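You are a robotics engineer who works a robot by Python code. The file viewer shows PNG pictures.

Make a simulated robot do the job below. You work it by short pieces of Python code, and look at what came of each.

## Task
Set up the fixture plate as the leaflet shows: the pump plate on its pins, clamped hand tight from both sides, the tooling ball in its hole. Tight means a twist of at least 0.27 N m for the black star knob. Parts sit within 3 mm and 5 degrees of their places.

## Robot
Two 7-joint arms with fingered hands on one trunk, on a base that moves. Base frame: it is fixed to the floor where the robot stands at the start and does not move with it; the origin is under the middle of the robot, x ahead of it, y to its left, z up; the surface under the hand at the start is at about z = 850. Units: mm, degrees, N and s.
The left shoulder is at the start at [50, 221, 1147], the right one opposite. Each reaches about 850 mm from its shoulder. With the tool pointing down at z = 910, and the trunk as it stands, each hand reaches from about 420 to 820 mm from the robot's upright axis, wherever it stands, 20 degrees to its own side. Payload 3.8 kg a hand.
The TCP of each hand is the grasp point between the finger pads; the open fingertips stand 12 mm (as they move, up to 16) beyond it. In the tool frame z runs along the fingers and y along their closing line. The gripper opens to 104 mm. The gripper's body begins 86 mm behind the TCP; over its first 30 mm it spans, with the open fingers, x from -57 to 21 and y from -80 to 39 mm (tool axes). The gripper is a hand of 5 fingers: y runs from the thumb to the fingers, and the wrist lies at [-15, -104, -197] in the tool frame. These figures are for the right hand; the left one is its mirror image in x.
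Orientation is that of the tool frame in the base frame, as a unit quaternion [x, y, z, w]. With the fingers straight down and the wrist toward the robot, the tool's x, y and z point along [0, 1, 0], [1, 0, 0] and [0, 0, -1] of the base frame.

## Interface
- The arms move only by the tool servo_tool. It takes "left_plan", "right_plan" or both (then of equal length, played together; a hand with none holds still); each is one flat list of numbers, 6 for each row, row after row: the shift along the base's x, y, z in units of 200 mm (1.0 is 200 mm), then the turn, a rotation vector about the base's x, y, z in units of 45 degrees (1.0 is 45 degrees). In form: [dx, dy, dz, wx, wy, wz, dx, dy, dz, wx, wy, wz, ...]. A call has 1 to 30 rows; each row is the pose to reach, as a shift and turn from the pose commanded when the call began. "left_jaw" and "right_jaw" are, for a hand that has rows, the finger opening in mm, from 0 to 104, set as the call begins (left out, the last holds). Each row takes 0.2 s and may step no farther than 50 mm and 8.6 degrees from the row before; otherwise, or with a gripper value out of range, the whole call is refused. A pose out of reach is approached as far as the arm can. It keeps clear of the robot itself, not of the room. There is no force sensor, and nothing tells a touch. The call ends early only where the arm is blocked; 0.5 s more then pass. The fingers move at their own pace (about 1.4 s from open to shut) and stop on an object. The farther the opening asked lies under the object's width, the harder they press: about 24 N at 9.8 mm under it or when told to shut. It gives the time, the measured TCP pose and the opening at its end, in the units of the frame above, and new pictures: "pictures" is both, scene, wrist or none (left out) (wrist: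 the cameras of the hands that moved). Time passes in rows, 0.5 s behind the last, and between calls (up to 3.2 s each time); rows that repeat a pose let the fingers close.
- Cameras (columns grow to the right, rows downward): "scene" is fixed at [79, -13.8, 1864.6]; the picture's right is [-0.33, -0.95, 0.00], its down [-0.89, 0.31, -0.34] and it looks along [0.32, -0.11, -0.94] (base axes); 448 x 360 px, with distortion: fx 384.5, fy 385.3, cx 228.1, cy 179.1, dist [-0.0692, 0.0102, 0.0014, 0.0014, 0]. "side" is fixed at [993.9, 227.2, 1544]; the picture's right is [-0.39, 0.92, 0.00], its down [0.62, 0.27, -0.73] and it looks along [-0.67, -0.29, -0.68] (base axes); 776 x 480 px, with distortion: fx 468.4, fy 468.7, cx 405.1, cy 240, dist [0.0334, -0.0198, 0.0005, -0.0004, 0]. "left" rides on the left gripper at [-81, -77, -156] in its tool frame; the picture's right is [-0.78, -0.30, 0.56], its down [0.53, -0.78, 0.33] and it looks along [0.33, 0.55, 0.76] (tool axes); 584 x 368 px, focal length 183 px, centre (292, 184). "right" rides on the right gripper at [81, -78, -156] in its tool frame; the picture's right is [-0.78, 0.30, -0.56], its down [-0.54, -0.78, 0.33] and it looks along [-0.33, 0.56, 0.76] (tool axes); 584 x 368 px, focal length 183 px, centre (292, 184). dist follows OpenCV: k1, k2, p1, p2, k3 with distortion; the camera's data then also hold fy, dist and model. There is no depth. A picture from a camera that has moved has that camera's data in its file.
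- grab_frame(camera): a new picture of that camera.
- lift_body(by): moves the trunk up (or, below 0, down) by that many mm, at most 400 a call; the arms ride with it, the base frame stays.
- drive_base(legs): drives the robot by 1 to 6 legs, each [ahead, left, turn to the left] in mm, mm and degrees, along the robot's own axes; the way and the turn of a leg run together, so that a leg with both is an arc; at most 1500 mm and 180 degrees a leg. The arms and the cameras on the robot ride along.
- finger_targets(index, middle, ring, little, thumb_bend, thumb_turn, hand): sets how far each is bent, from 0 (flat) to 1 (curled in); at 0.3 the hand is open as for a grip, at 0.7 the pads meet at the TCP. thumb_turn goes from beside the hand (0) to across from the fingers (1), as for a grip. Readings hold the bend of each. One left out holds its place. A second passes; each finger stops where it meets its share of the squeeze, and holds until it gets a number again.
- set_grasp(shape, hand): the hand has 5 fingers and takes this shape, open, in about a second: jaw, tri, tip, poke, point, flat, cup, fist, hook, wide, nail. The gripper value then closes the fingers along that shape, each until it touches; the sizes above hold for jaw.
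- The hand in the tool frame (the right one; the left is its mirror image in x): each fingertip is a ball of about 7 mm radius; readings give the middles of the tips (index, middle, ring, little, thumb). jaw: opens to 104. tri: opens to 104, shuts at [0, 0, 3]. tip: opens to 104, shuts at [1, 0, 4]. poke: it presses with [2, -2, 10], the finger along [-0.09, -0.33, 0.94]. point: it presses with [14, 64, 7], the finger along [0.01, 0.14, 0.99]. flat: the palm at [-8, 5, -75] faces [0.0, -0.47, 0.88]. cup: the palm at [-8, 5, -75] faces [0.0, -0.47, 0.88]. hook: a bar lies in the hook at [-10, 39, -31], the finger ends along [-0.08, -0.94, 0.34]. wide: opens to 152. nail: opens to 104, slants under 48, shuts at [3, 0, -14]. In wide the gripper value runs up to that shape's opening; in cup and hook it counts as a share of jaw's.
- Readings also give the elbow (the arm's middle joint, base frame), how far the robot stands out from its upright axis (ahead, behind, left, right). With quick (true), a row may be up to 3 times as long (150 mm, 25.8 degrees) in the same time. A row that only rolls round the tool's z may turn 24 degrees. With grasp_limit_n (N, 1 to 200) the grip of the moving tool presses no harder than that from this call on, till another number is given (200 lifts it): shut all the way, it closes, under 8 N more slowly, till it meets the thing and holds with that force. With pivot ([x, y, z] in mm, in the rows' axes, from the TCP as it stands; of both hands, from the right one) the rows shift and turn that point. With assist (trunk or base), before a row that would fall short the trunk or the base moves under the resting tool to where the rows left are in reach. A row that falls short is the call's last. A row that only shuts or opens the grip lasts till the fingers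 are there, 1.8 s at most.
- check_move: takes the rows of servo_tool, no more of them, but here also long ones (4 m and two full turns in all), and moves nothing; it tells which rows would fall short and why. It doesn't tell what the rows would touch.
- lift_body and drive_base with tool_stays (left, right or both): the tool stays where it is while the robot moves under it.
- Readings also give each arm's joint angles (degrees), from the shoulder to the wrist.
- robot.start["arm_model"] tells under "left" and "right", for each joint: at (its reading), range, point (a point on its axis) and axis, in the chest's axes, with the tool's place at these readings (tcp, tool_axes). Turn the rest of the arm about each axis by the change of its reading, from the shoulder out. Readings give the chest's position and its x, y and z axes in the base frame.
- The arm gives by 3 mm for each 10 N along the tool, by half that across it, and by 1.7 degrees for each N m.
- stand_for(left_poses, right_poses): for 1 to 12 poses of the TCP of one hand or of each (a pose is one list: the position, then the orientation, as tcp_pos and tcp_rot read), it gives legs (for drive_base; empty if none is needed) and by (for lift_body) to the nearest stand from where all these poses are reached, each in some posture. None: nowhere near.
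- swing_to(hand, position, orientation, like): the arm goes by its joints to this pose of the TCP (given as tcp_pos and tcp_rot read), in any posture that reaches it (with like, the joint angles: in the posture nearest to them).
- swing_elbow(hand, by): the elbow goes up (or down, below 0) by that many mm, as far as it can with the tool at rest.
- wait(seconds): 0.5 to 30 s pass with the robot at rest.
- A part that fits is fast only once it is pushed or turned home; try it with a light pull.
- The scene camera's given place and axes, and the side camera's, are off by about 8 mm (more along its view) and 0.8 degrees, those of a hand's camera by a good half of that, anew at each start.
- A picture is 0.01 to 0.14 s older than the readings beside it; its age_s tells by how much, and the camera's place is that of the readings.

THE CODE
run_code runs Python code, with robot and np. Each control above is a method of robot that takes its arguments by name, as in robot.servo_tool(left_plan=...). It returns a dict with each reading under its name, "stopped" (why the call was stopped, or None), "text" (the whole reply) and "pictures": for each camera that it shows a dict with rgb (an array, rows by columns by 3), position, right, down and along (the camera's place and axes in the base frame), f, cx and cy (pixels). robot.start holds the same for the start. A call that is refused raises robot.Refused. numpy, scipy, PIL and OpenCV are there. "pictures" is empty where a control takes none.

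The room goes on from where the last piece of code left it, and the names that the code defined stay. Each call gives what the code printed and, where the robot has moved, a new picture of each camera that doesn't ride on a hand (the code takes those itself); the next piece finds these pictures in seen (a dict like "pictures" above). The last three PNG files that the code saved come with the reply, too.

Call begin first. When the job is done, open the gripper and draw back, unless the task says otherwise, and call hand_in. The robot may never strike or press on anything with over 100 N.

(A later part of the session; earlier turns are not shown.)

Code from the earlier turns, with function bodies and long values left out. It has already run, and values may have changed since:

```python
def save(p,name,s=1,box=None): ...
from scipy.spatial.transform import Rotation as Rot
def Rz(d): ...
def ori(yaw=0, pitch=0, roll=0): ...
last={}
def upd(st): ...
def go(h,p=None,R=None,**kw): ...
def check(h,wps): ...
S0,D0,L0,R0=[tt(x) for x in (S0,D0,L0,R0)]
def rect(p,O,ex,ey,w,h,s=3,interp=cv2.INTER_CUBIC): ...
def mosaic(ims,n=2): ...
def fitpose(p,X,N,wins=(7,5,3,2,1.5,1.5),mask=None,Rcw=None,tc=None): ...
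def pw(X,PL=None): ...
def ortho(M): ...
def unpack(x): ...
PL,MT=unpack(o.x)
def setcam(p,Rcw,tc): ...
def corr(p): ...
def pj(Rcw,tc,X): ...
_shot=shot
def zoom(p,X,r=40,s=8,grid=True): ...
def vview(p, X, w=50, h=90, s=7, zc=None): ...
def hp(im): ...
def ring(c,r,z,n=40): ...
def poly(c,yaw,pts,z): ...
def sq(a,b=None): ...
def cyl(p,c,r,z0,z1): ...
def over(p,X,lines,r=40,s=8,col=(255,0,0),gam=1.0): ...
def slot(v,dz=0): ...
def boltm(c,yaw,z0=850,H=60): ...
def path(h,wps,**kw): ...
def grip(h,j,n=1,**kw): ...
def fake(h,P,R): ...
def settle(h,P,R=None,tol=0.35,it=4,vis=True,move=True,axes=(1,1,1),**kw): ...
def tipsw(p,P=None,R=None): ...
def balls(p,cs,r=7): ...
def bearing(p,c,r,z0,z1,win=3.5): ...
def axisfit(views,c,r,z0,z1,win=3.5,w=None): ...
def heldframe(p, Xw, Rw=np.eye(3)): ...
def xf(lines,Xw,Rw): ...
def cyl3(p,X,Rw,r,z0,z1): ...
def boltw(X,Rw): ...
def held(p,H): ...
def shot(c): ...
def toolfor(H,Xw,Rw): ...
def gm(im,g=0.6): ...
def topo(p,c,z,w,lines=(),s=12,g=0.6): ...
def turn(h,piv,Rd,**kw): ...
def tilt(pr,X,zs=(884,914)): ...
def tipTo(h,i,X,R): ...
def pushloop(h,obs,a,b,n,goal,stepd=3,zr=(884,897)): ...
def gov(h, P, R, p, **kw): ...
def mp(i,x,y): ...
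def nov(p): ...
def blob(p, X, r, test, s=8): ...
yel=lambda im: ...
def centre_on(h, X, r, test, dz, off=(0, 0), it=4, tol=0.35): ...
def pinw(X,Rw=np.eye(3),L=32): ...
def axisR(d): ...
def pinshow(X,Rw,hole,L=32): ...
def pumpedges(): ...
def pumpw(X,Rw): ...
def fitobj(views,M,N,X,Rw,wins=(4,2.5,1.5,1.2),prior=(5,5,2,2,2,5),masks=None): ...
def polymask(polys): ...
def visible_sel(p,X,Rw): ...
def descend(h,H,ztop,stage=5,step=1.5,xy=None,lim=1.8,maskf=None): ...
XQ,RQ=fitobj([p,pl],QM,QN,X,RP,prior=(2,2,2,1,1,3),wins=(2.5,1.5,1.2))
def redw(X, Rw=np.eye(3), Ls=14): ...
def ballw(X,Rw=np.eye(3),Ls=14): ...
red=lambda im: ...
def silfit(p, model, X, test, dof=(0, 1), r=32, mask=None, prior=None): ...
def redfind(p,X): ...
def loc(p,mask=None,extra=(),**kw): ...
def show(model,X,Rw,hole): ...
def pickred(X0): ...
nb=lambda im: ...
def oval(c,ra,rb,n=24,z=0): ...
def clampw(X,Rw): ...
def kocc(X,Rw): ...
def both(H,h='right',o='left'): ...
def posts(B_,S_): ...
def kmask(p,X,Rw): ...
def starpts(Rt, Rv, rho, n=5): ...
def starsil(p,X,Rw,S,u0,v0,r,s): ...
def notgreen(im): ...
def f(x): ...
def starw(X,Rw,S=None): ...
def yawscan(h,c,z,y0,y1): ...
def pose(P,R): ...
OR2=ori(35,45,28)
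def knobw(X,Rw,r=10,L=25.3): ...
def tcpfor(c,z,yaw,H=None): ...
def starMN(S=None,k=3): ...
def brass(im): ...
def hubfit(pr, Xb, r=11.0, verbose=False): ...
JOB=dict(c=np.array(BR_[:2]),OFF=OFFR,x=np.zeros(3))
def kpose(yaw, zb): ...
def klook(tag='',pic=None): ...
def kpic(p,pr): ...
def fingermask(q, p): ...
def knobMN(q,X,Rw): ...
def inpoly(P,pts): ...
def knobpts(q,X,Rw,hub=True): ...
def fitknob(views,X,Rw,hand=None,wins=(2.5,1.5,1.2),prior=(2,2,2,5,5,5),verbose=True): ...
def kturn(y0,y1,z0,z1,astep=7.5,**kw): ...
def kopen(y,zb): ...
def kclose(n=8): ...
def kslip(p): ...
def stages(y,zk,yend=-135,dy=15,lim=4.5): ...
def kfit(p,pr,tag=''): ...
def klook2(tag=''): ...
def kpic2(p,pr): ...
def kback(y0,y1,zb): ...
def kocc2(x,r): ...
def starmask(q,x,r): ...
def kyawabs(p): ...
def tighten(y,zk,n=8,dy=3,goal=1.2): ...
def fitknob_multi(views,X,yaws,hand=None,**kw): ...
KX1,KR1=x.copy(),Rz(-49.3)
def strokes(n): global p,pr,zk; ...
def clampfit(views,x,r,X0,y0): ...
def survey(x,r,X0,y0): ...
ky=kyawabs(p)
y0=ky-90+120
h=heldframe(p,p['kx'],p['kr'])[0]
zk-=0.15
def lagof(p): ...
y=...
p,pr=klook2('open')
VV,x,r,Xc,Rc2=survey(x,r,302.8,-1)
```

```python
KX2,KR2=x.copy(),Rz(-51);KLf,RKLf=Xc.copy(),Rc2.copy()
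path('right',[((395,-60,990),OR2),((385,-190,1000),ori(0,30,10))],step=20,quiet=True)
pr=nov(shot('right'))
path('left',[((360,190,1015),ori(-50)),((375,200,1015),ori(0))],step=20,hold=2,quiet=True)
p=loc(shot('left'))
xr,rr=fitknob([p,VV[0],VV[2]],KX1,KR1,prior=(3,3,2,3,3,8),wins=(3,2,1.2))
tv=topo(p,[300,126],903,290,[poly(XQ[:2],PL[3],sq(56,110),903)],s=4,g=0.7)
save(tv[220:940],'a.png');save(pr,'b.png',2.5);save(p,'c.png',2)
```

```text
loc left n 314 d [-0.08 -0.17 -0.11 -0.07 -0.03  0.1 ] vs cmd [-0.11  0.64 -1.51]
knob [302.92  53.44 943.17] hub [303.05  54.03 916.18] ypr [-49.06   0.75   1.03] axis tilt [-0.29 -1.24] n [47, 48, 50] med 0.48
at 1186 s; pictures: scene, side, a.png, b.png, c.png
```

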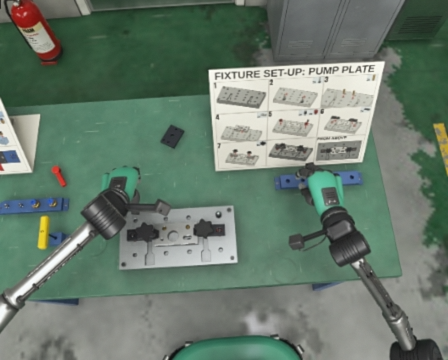

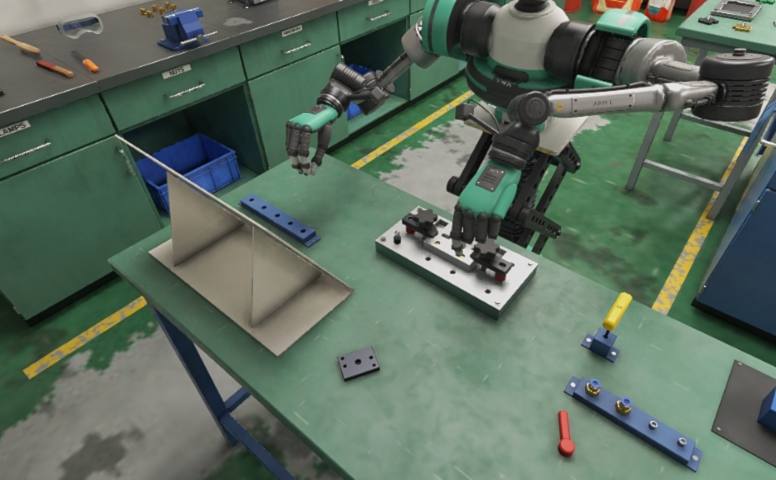

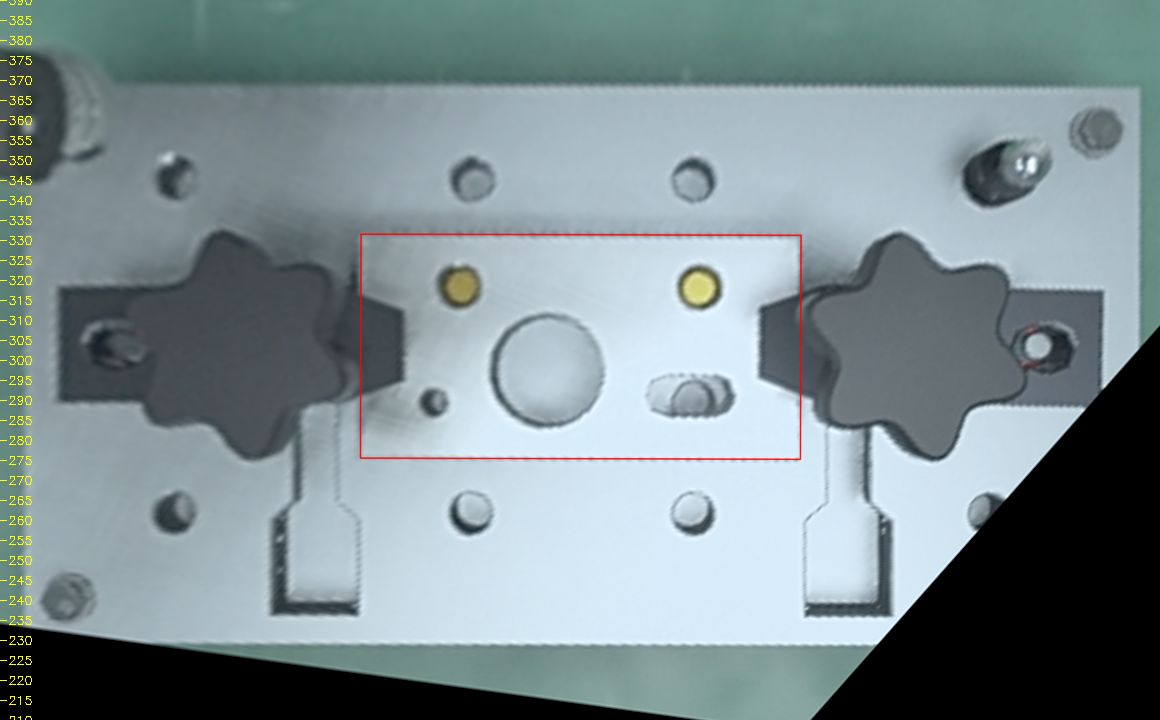

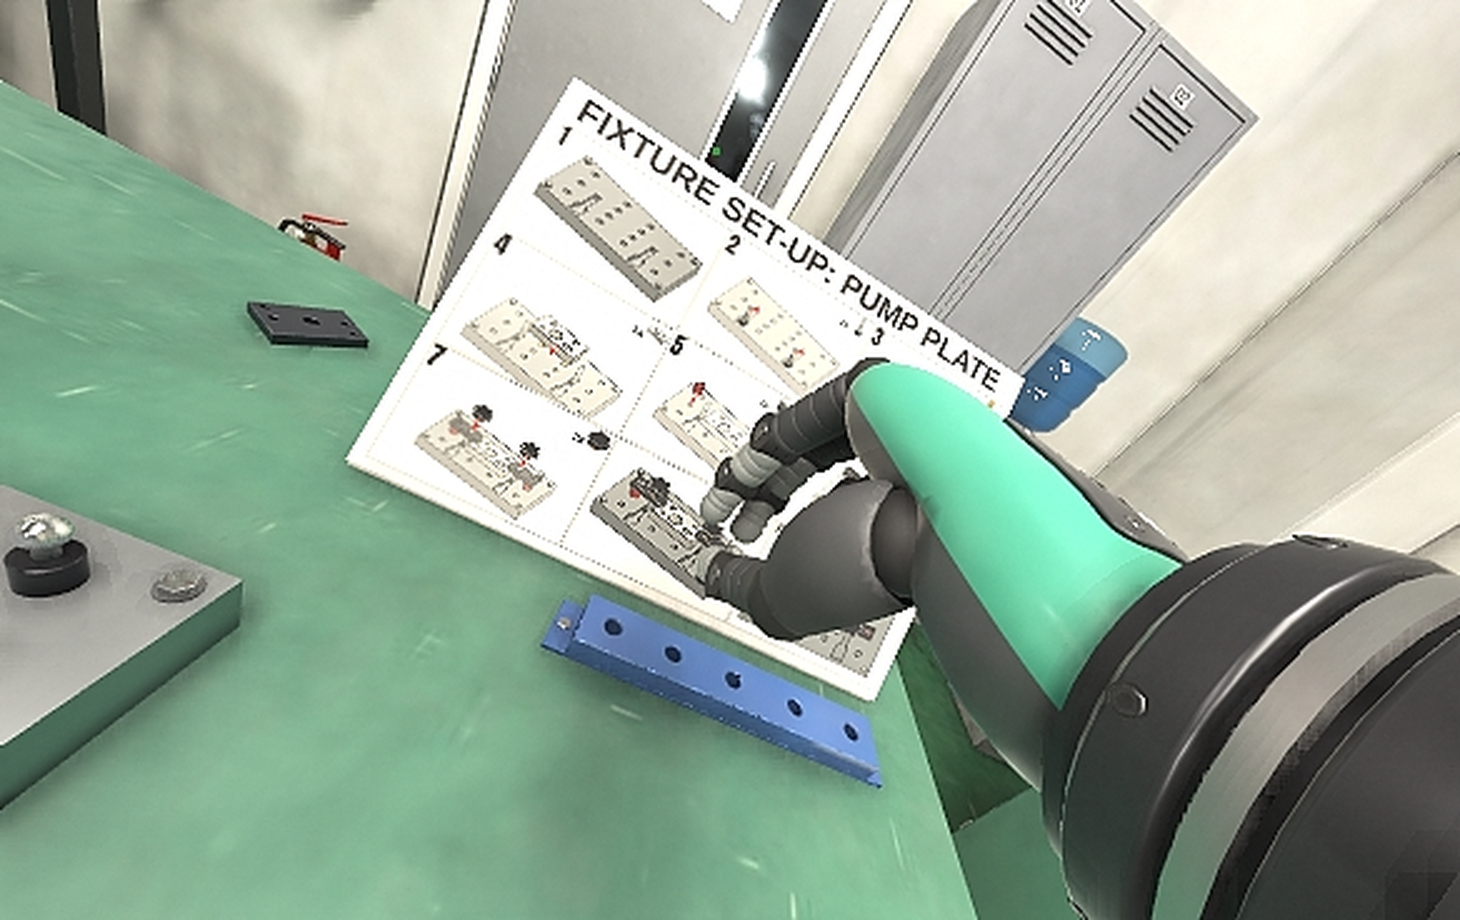

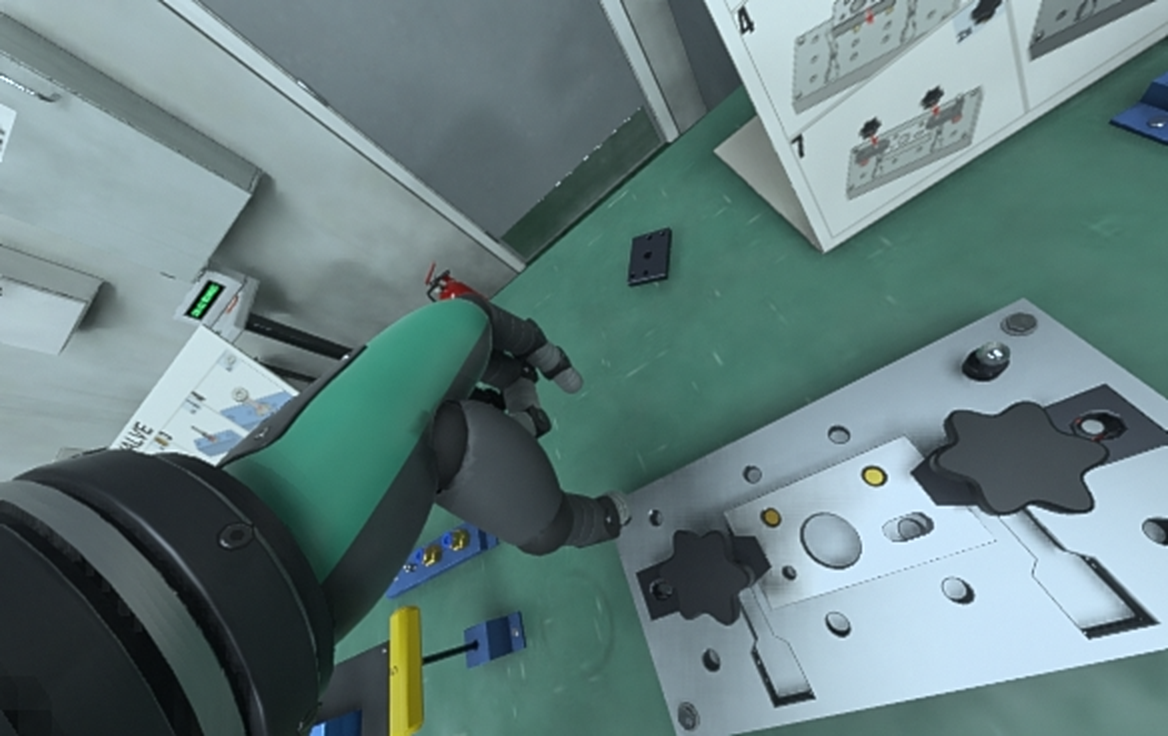

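```python
w=[((400,-320,1000),ori(5,30,10)),((425,-420,975),ori(5,35,12))]
t=check('right',w).split('\n')[0];print(t[:300])
if t.startswith('every'):
    path('right',w,step=25,hold=2)
    pr=nov(shot('right'))
    up=np.array([633-485,0,1120-862.]);up/=np.linalg.norm(up)
    im=rect(pr,np.array([485,-130,862.])+up*115,[0,-1,0],-up,275,115,5)
    save(mosaic([gm(im,1.3)],1),'a.png');save(pr,'b.png',2)
```

```text
every row is in reach
right t=1189 pos [ 426.33 -419.94  975.4 ] err [1.33 0.06 0.4 ] rot err [0.03 0.11 0.16] open 9.6 q [23.5, 56.4, 0.3, 89.2, 82.4, -36.1, -16.2]
at 1189 s; pictures: scene, side, a.png, b.png
```

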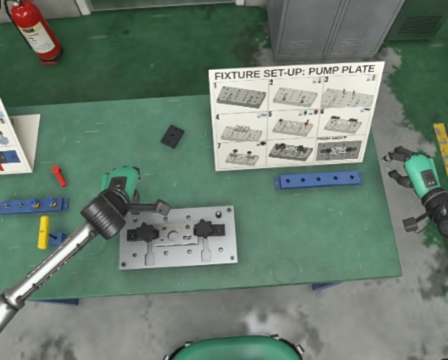

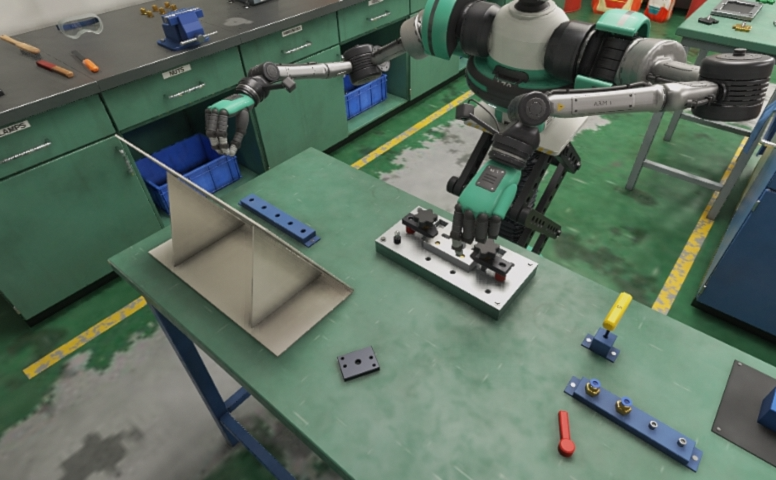

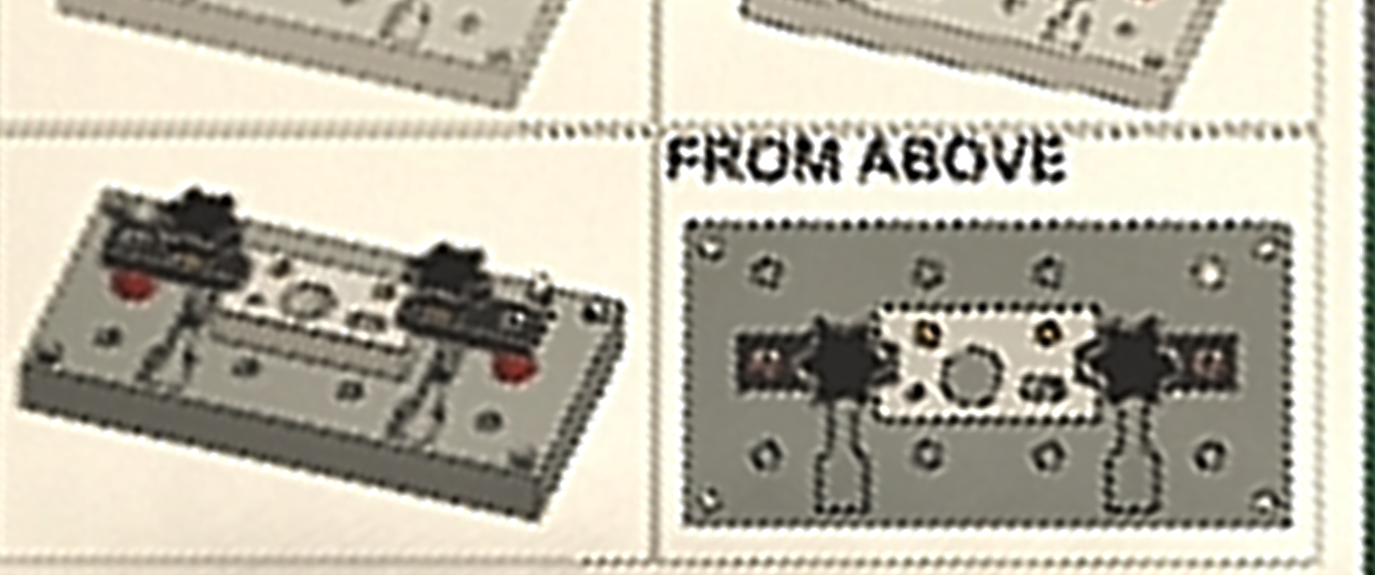

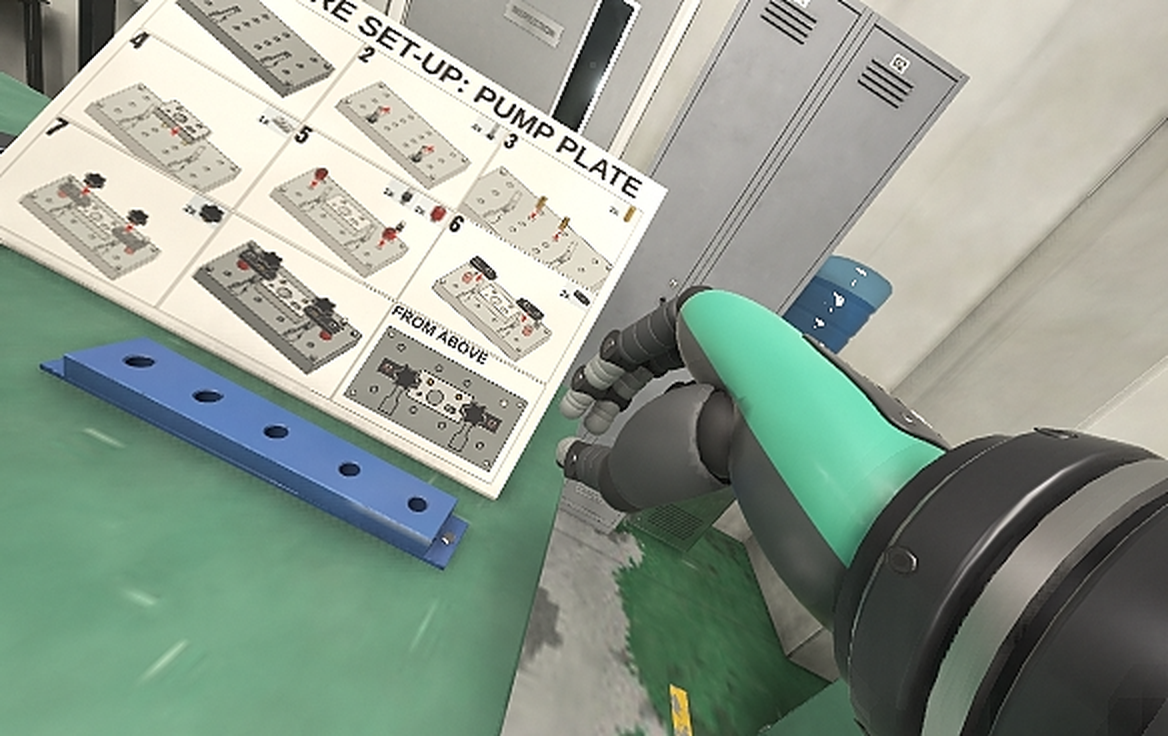

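```python
wr=[((330,-330,1040),ori(5,30,10)),((270,-260,1060),ori(5,30,10))]
wl=[((340,260,1075),ori(0,10,0)),((290,330,1090),ori(-5,25,-5))]
print(check('right',wr).split('\n')[0][:200]);print(check('left',wl).split('\n')[0][:200])
path('right',wr,step=25);path('left',wl,step=25)
for h in ('left','right'):
    upd(robot.set_grasp(shape='jaw',hand=h));go(h,jaw=104,hold=3,quiet=True)
upd(robot.wait(seconds=10))
p=loc(shot('left'))
fitknob([p],KX2,KR2,prior=(3,3,0.3,.3,.3,8),wins=(3,2,1.2));fitknob([p],KX1,KR1,prior=(3,3,0.3,.3,.3,8),wins=(3,2,1.2))
ps=_shot('side');pc=_shot('scene')
save(mosaic([D0,ps],1),'a.png',1.4);save(mosaic([S0,pc],2),'b.png',2);save(p,'c.png',2)
print(last['left_opening'],last['right_opening'])
```

```text
every row is in reach
every row is in reach
right t=1192 pos [ 272.17 -259.19 1060.3 ] err [2.17 0.81 0.3 ] rot err [ 0.09  0.02 -0.08] open 9.6 q [-0.7, 59.8, 23.5, 140.3, 51.4, -58.6, 35.1]
left t=1194 pos [ 290.91  330.67 1087.  ] err [ 0.91  0.67 -3.  ] rot err [ 0.25  0.11 -0.15] open 57.7 q [127.3, 98.9, -103.0, 128.2, 71.2, -47.5, 32.7]
loc left n 224 d [ 0.43  0.25  0.36  0.02 -0.11  0.04] vs cmd [ 1.19  1.08 -2.94]
knob [302.62 198.14 943.51] hub [302.63 198.13 916.51] ypr [-51.17  -0.02   0.01] axis tilt [-0.02  0.01] n [47] med 0.29
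knob [302.49  54.51 943.66] hub [302.52  54.5  916.66] ypr [-49.34  -0.05   0.03] axis tilt [-0.06  0.02] n [43] med 0.22
104.1 98.1
at 1210 s; pictures: scene, side, a.png, b.png, c.png
```

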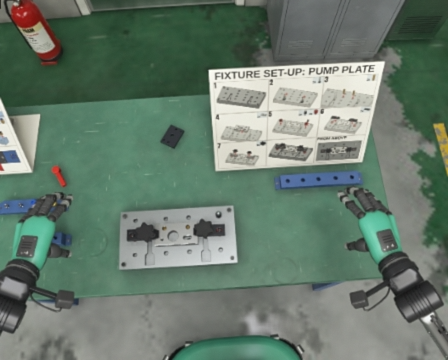

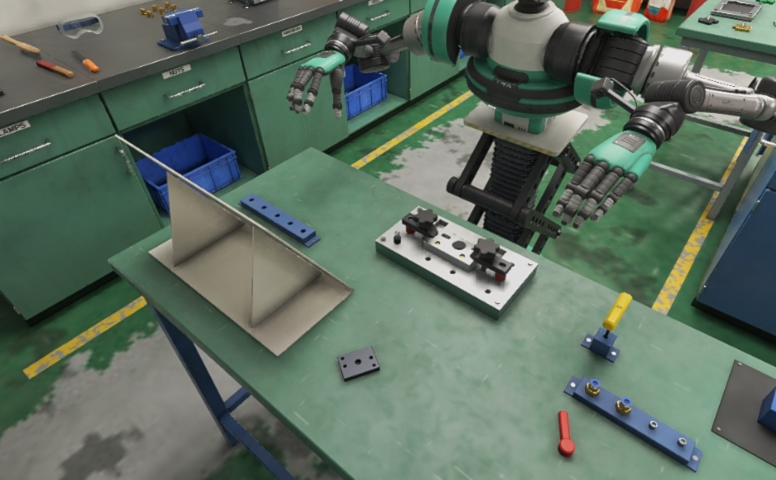

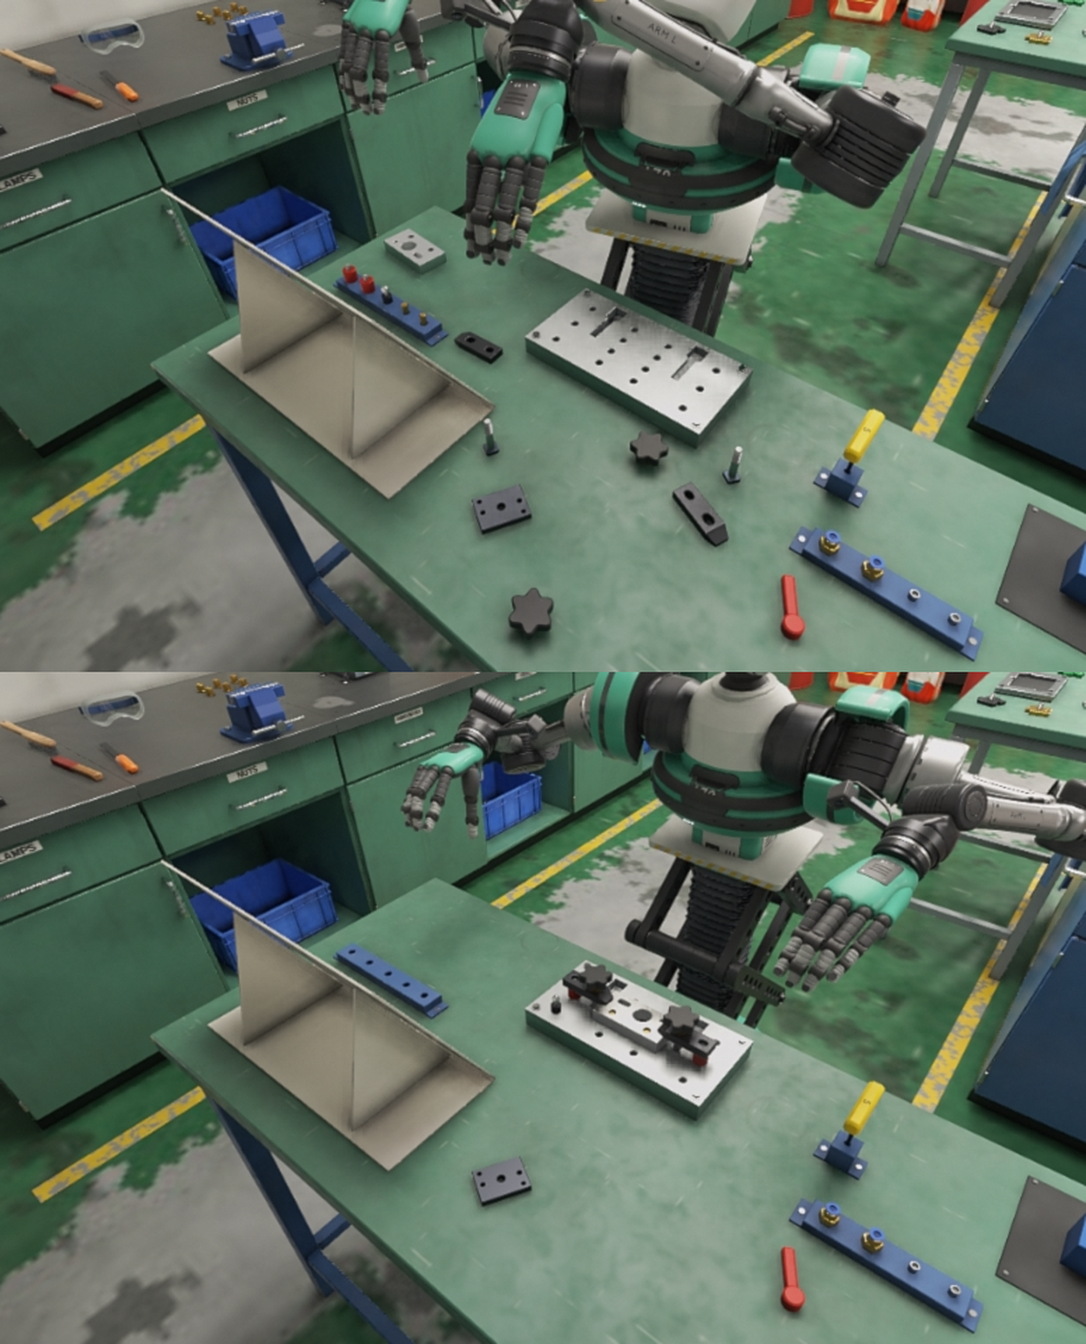

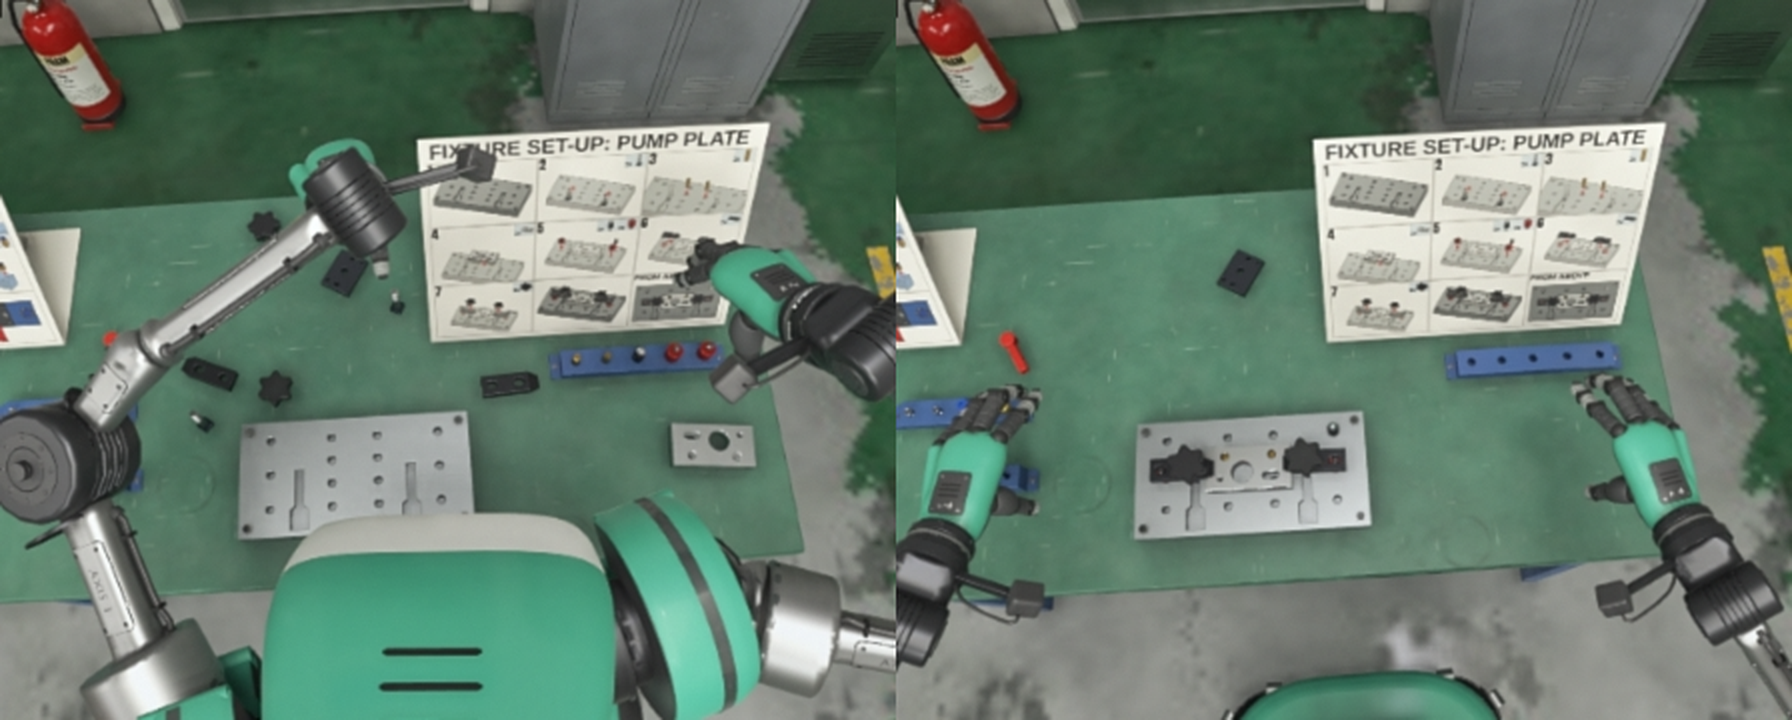

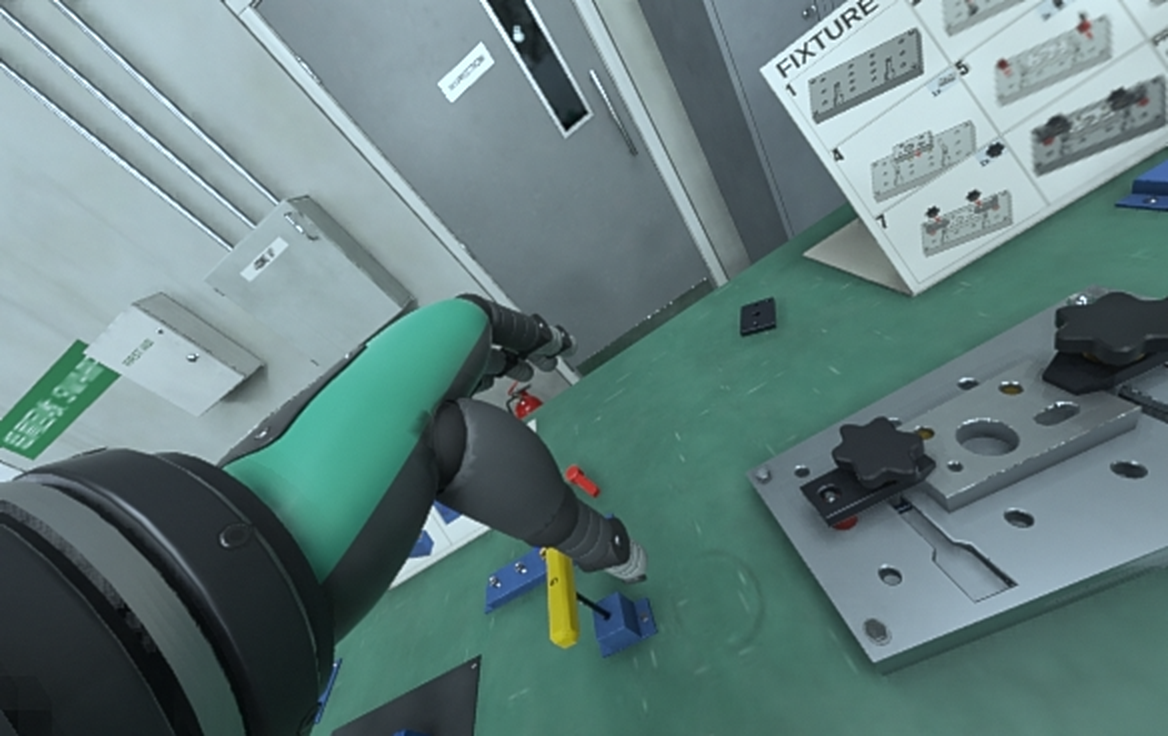

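Request:
hand_in()

```text
Handed in.
```

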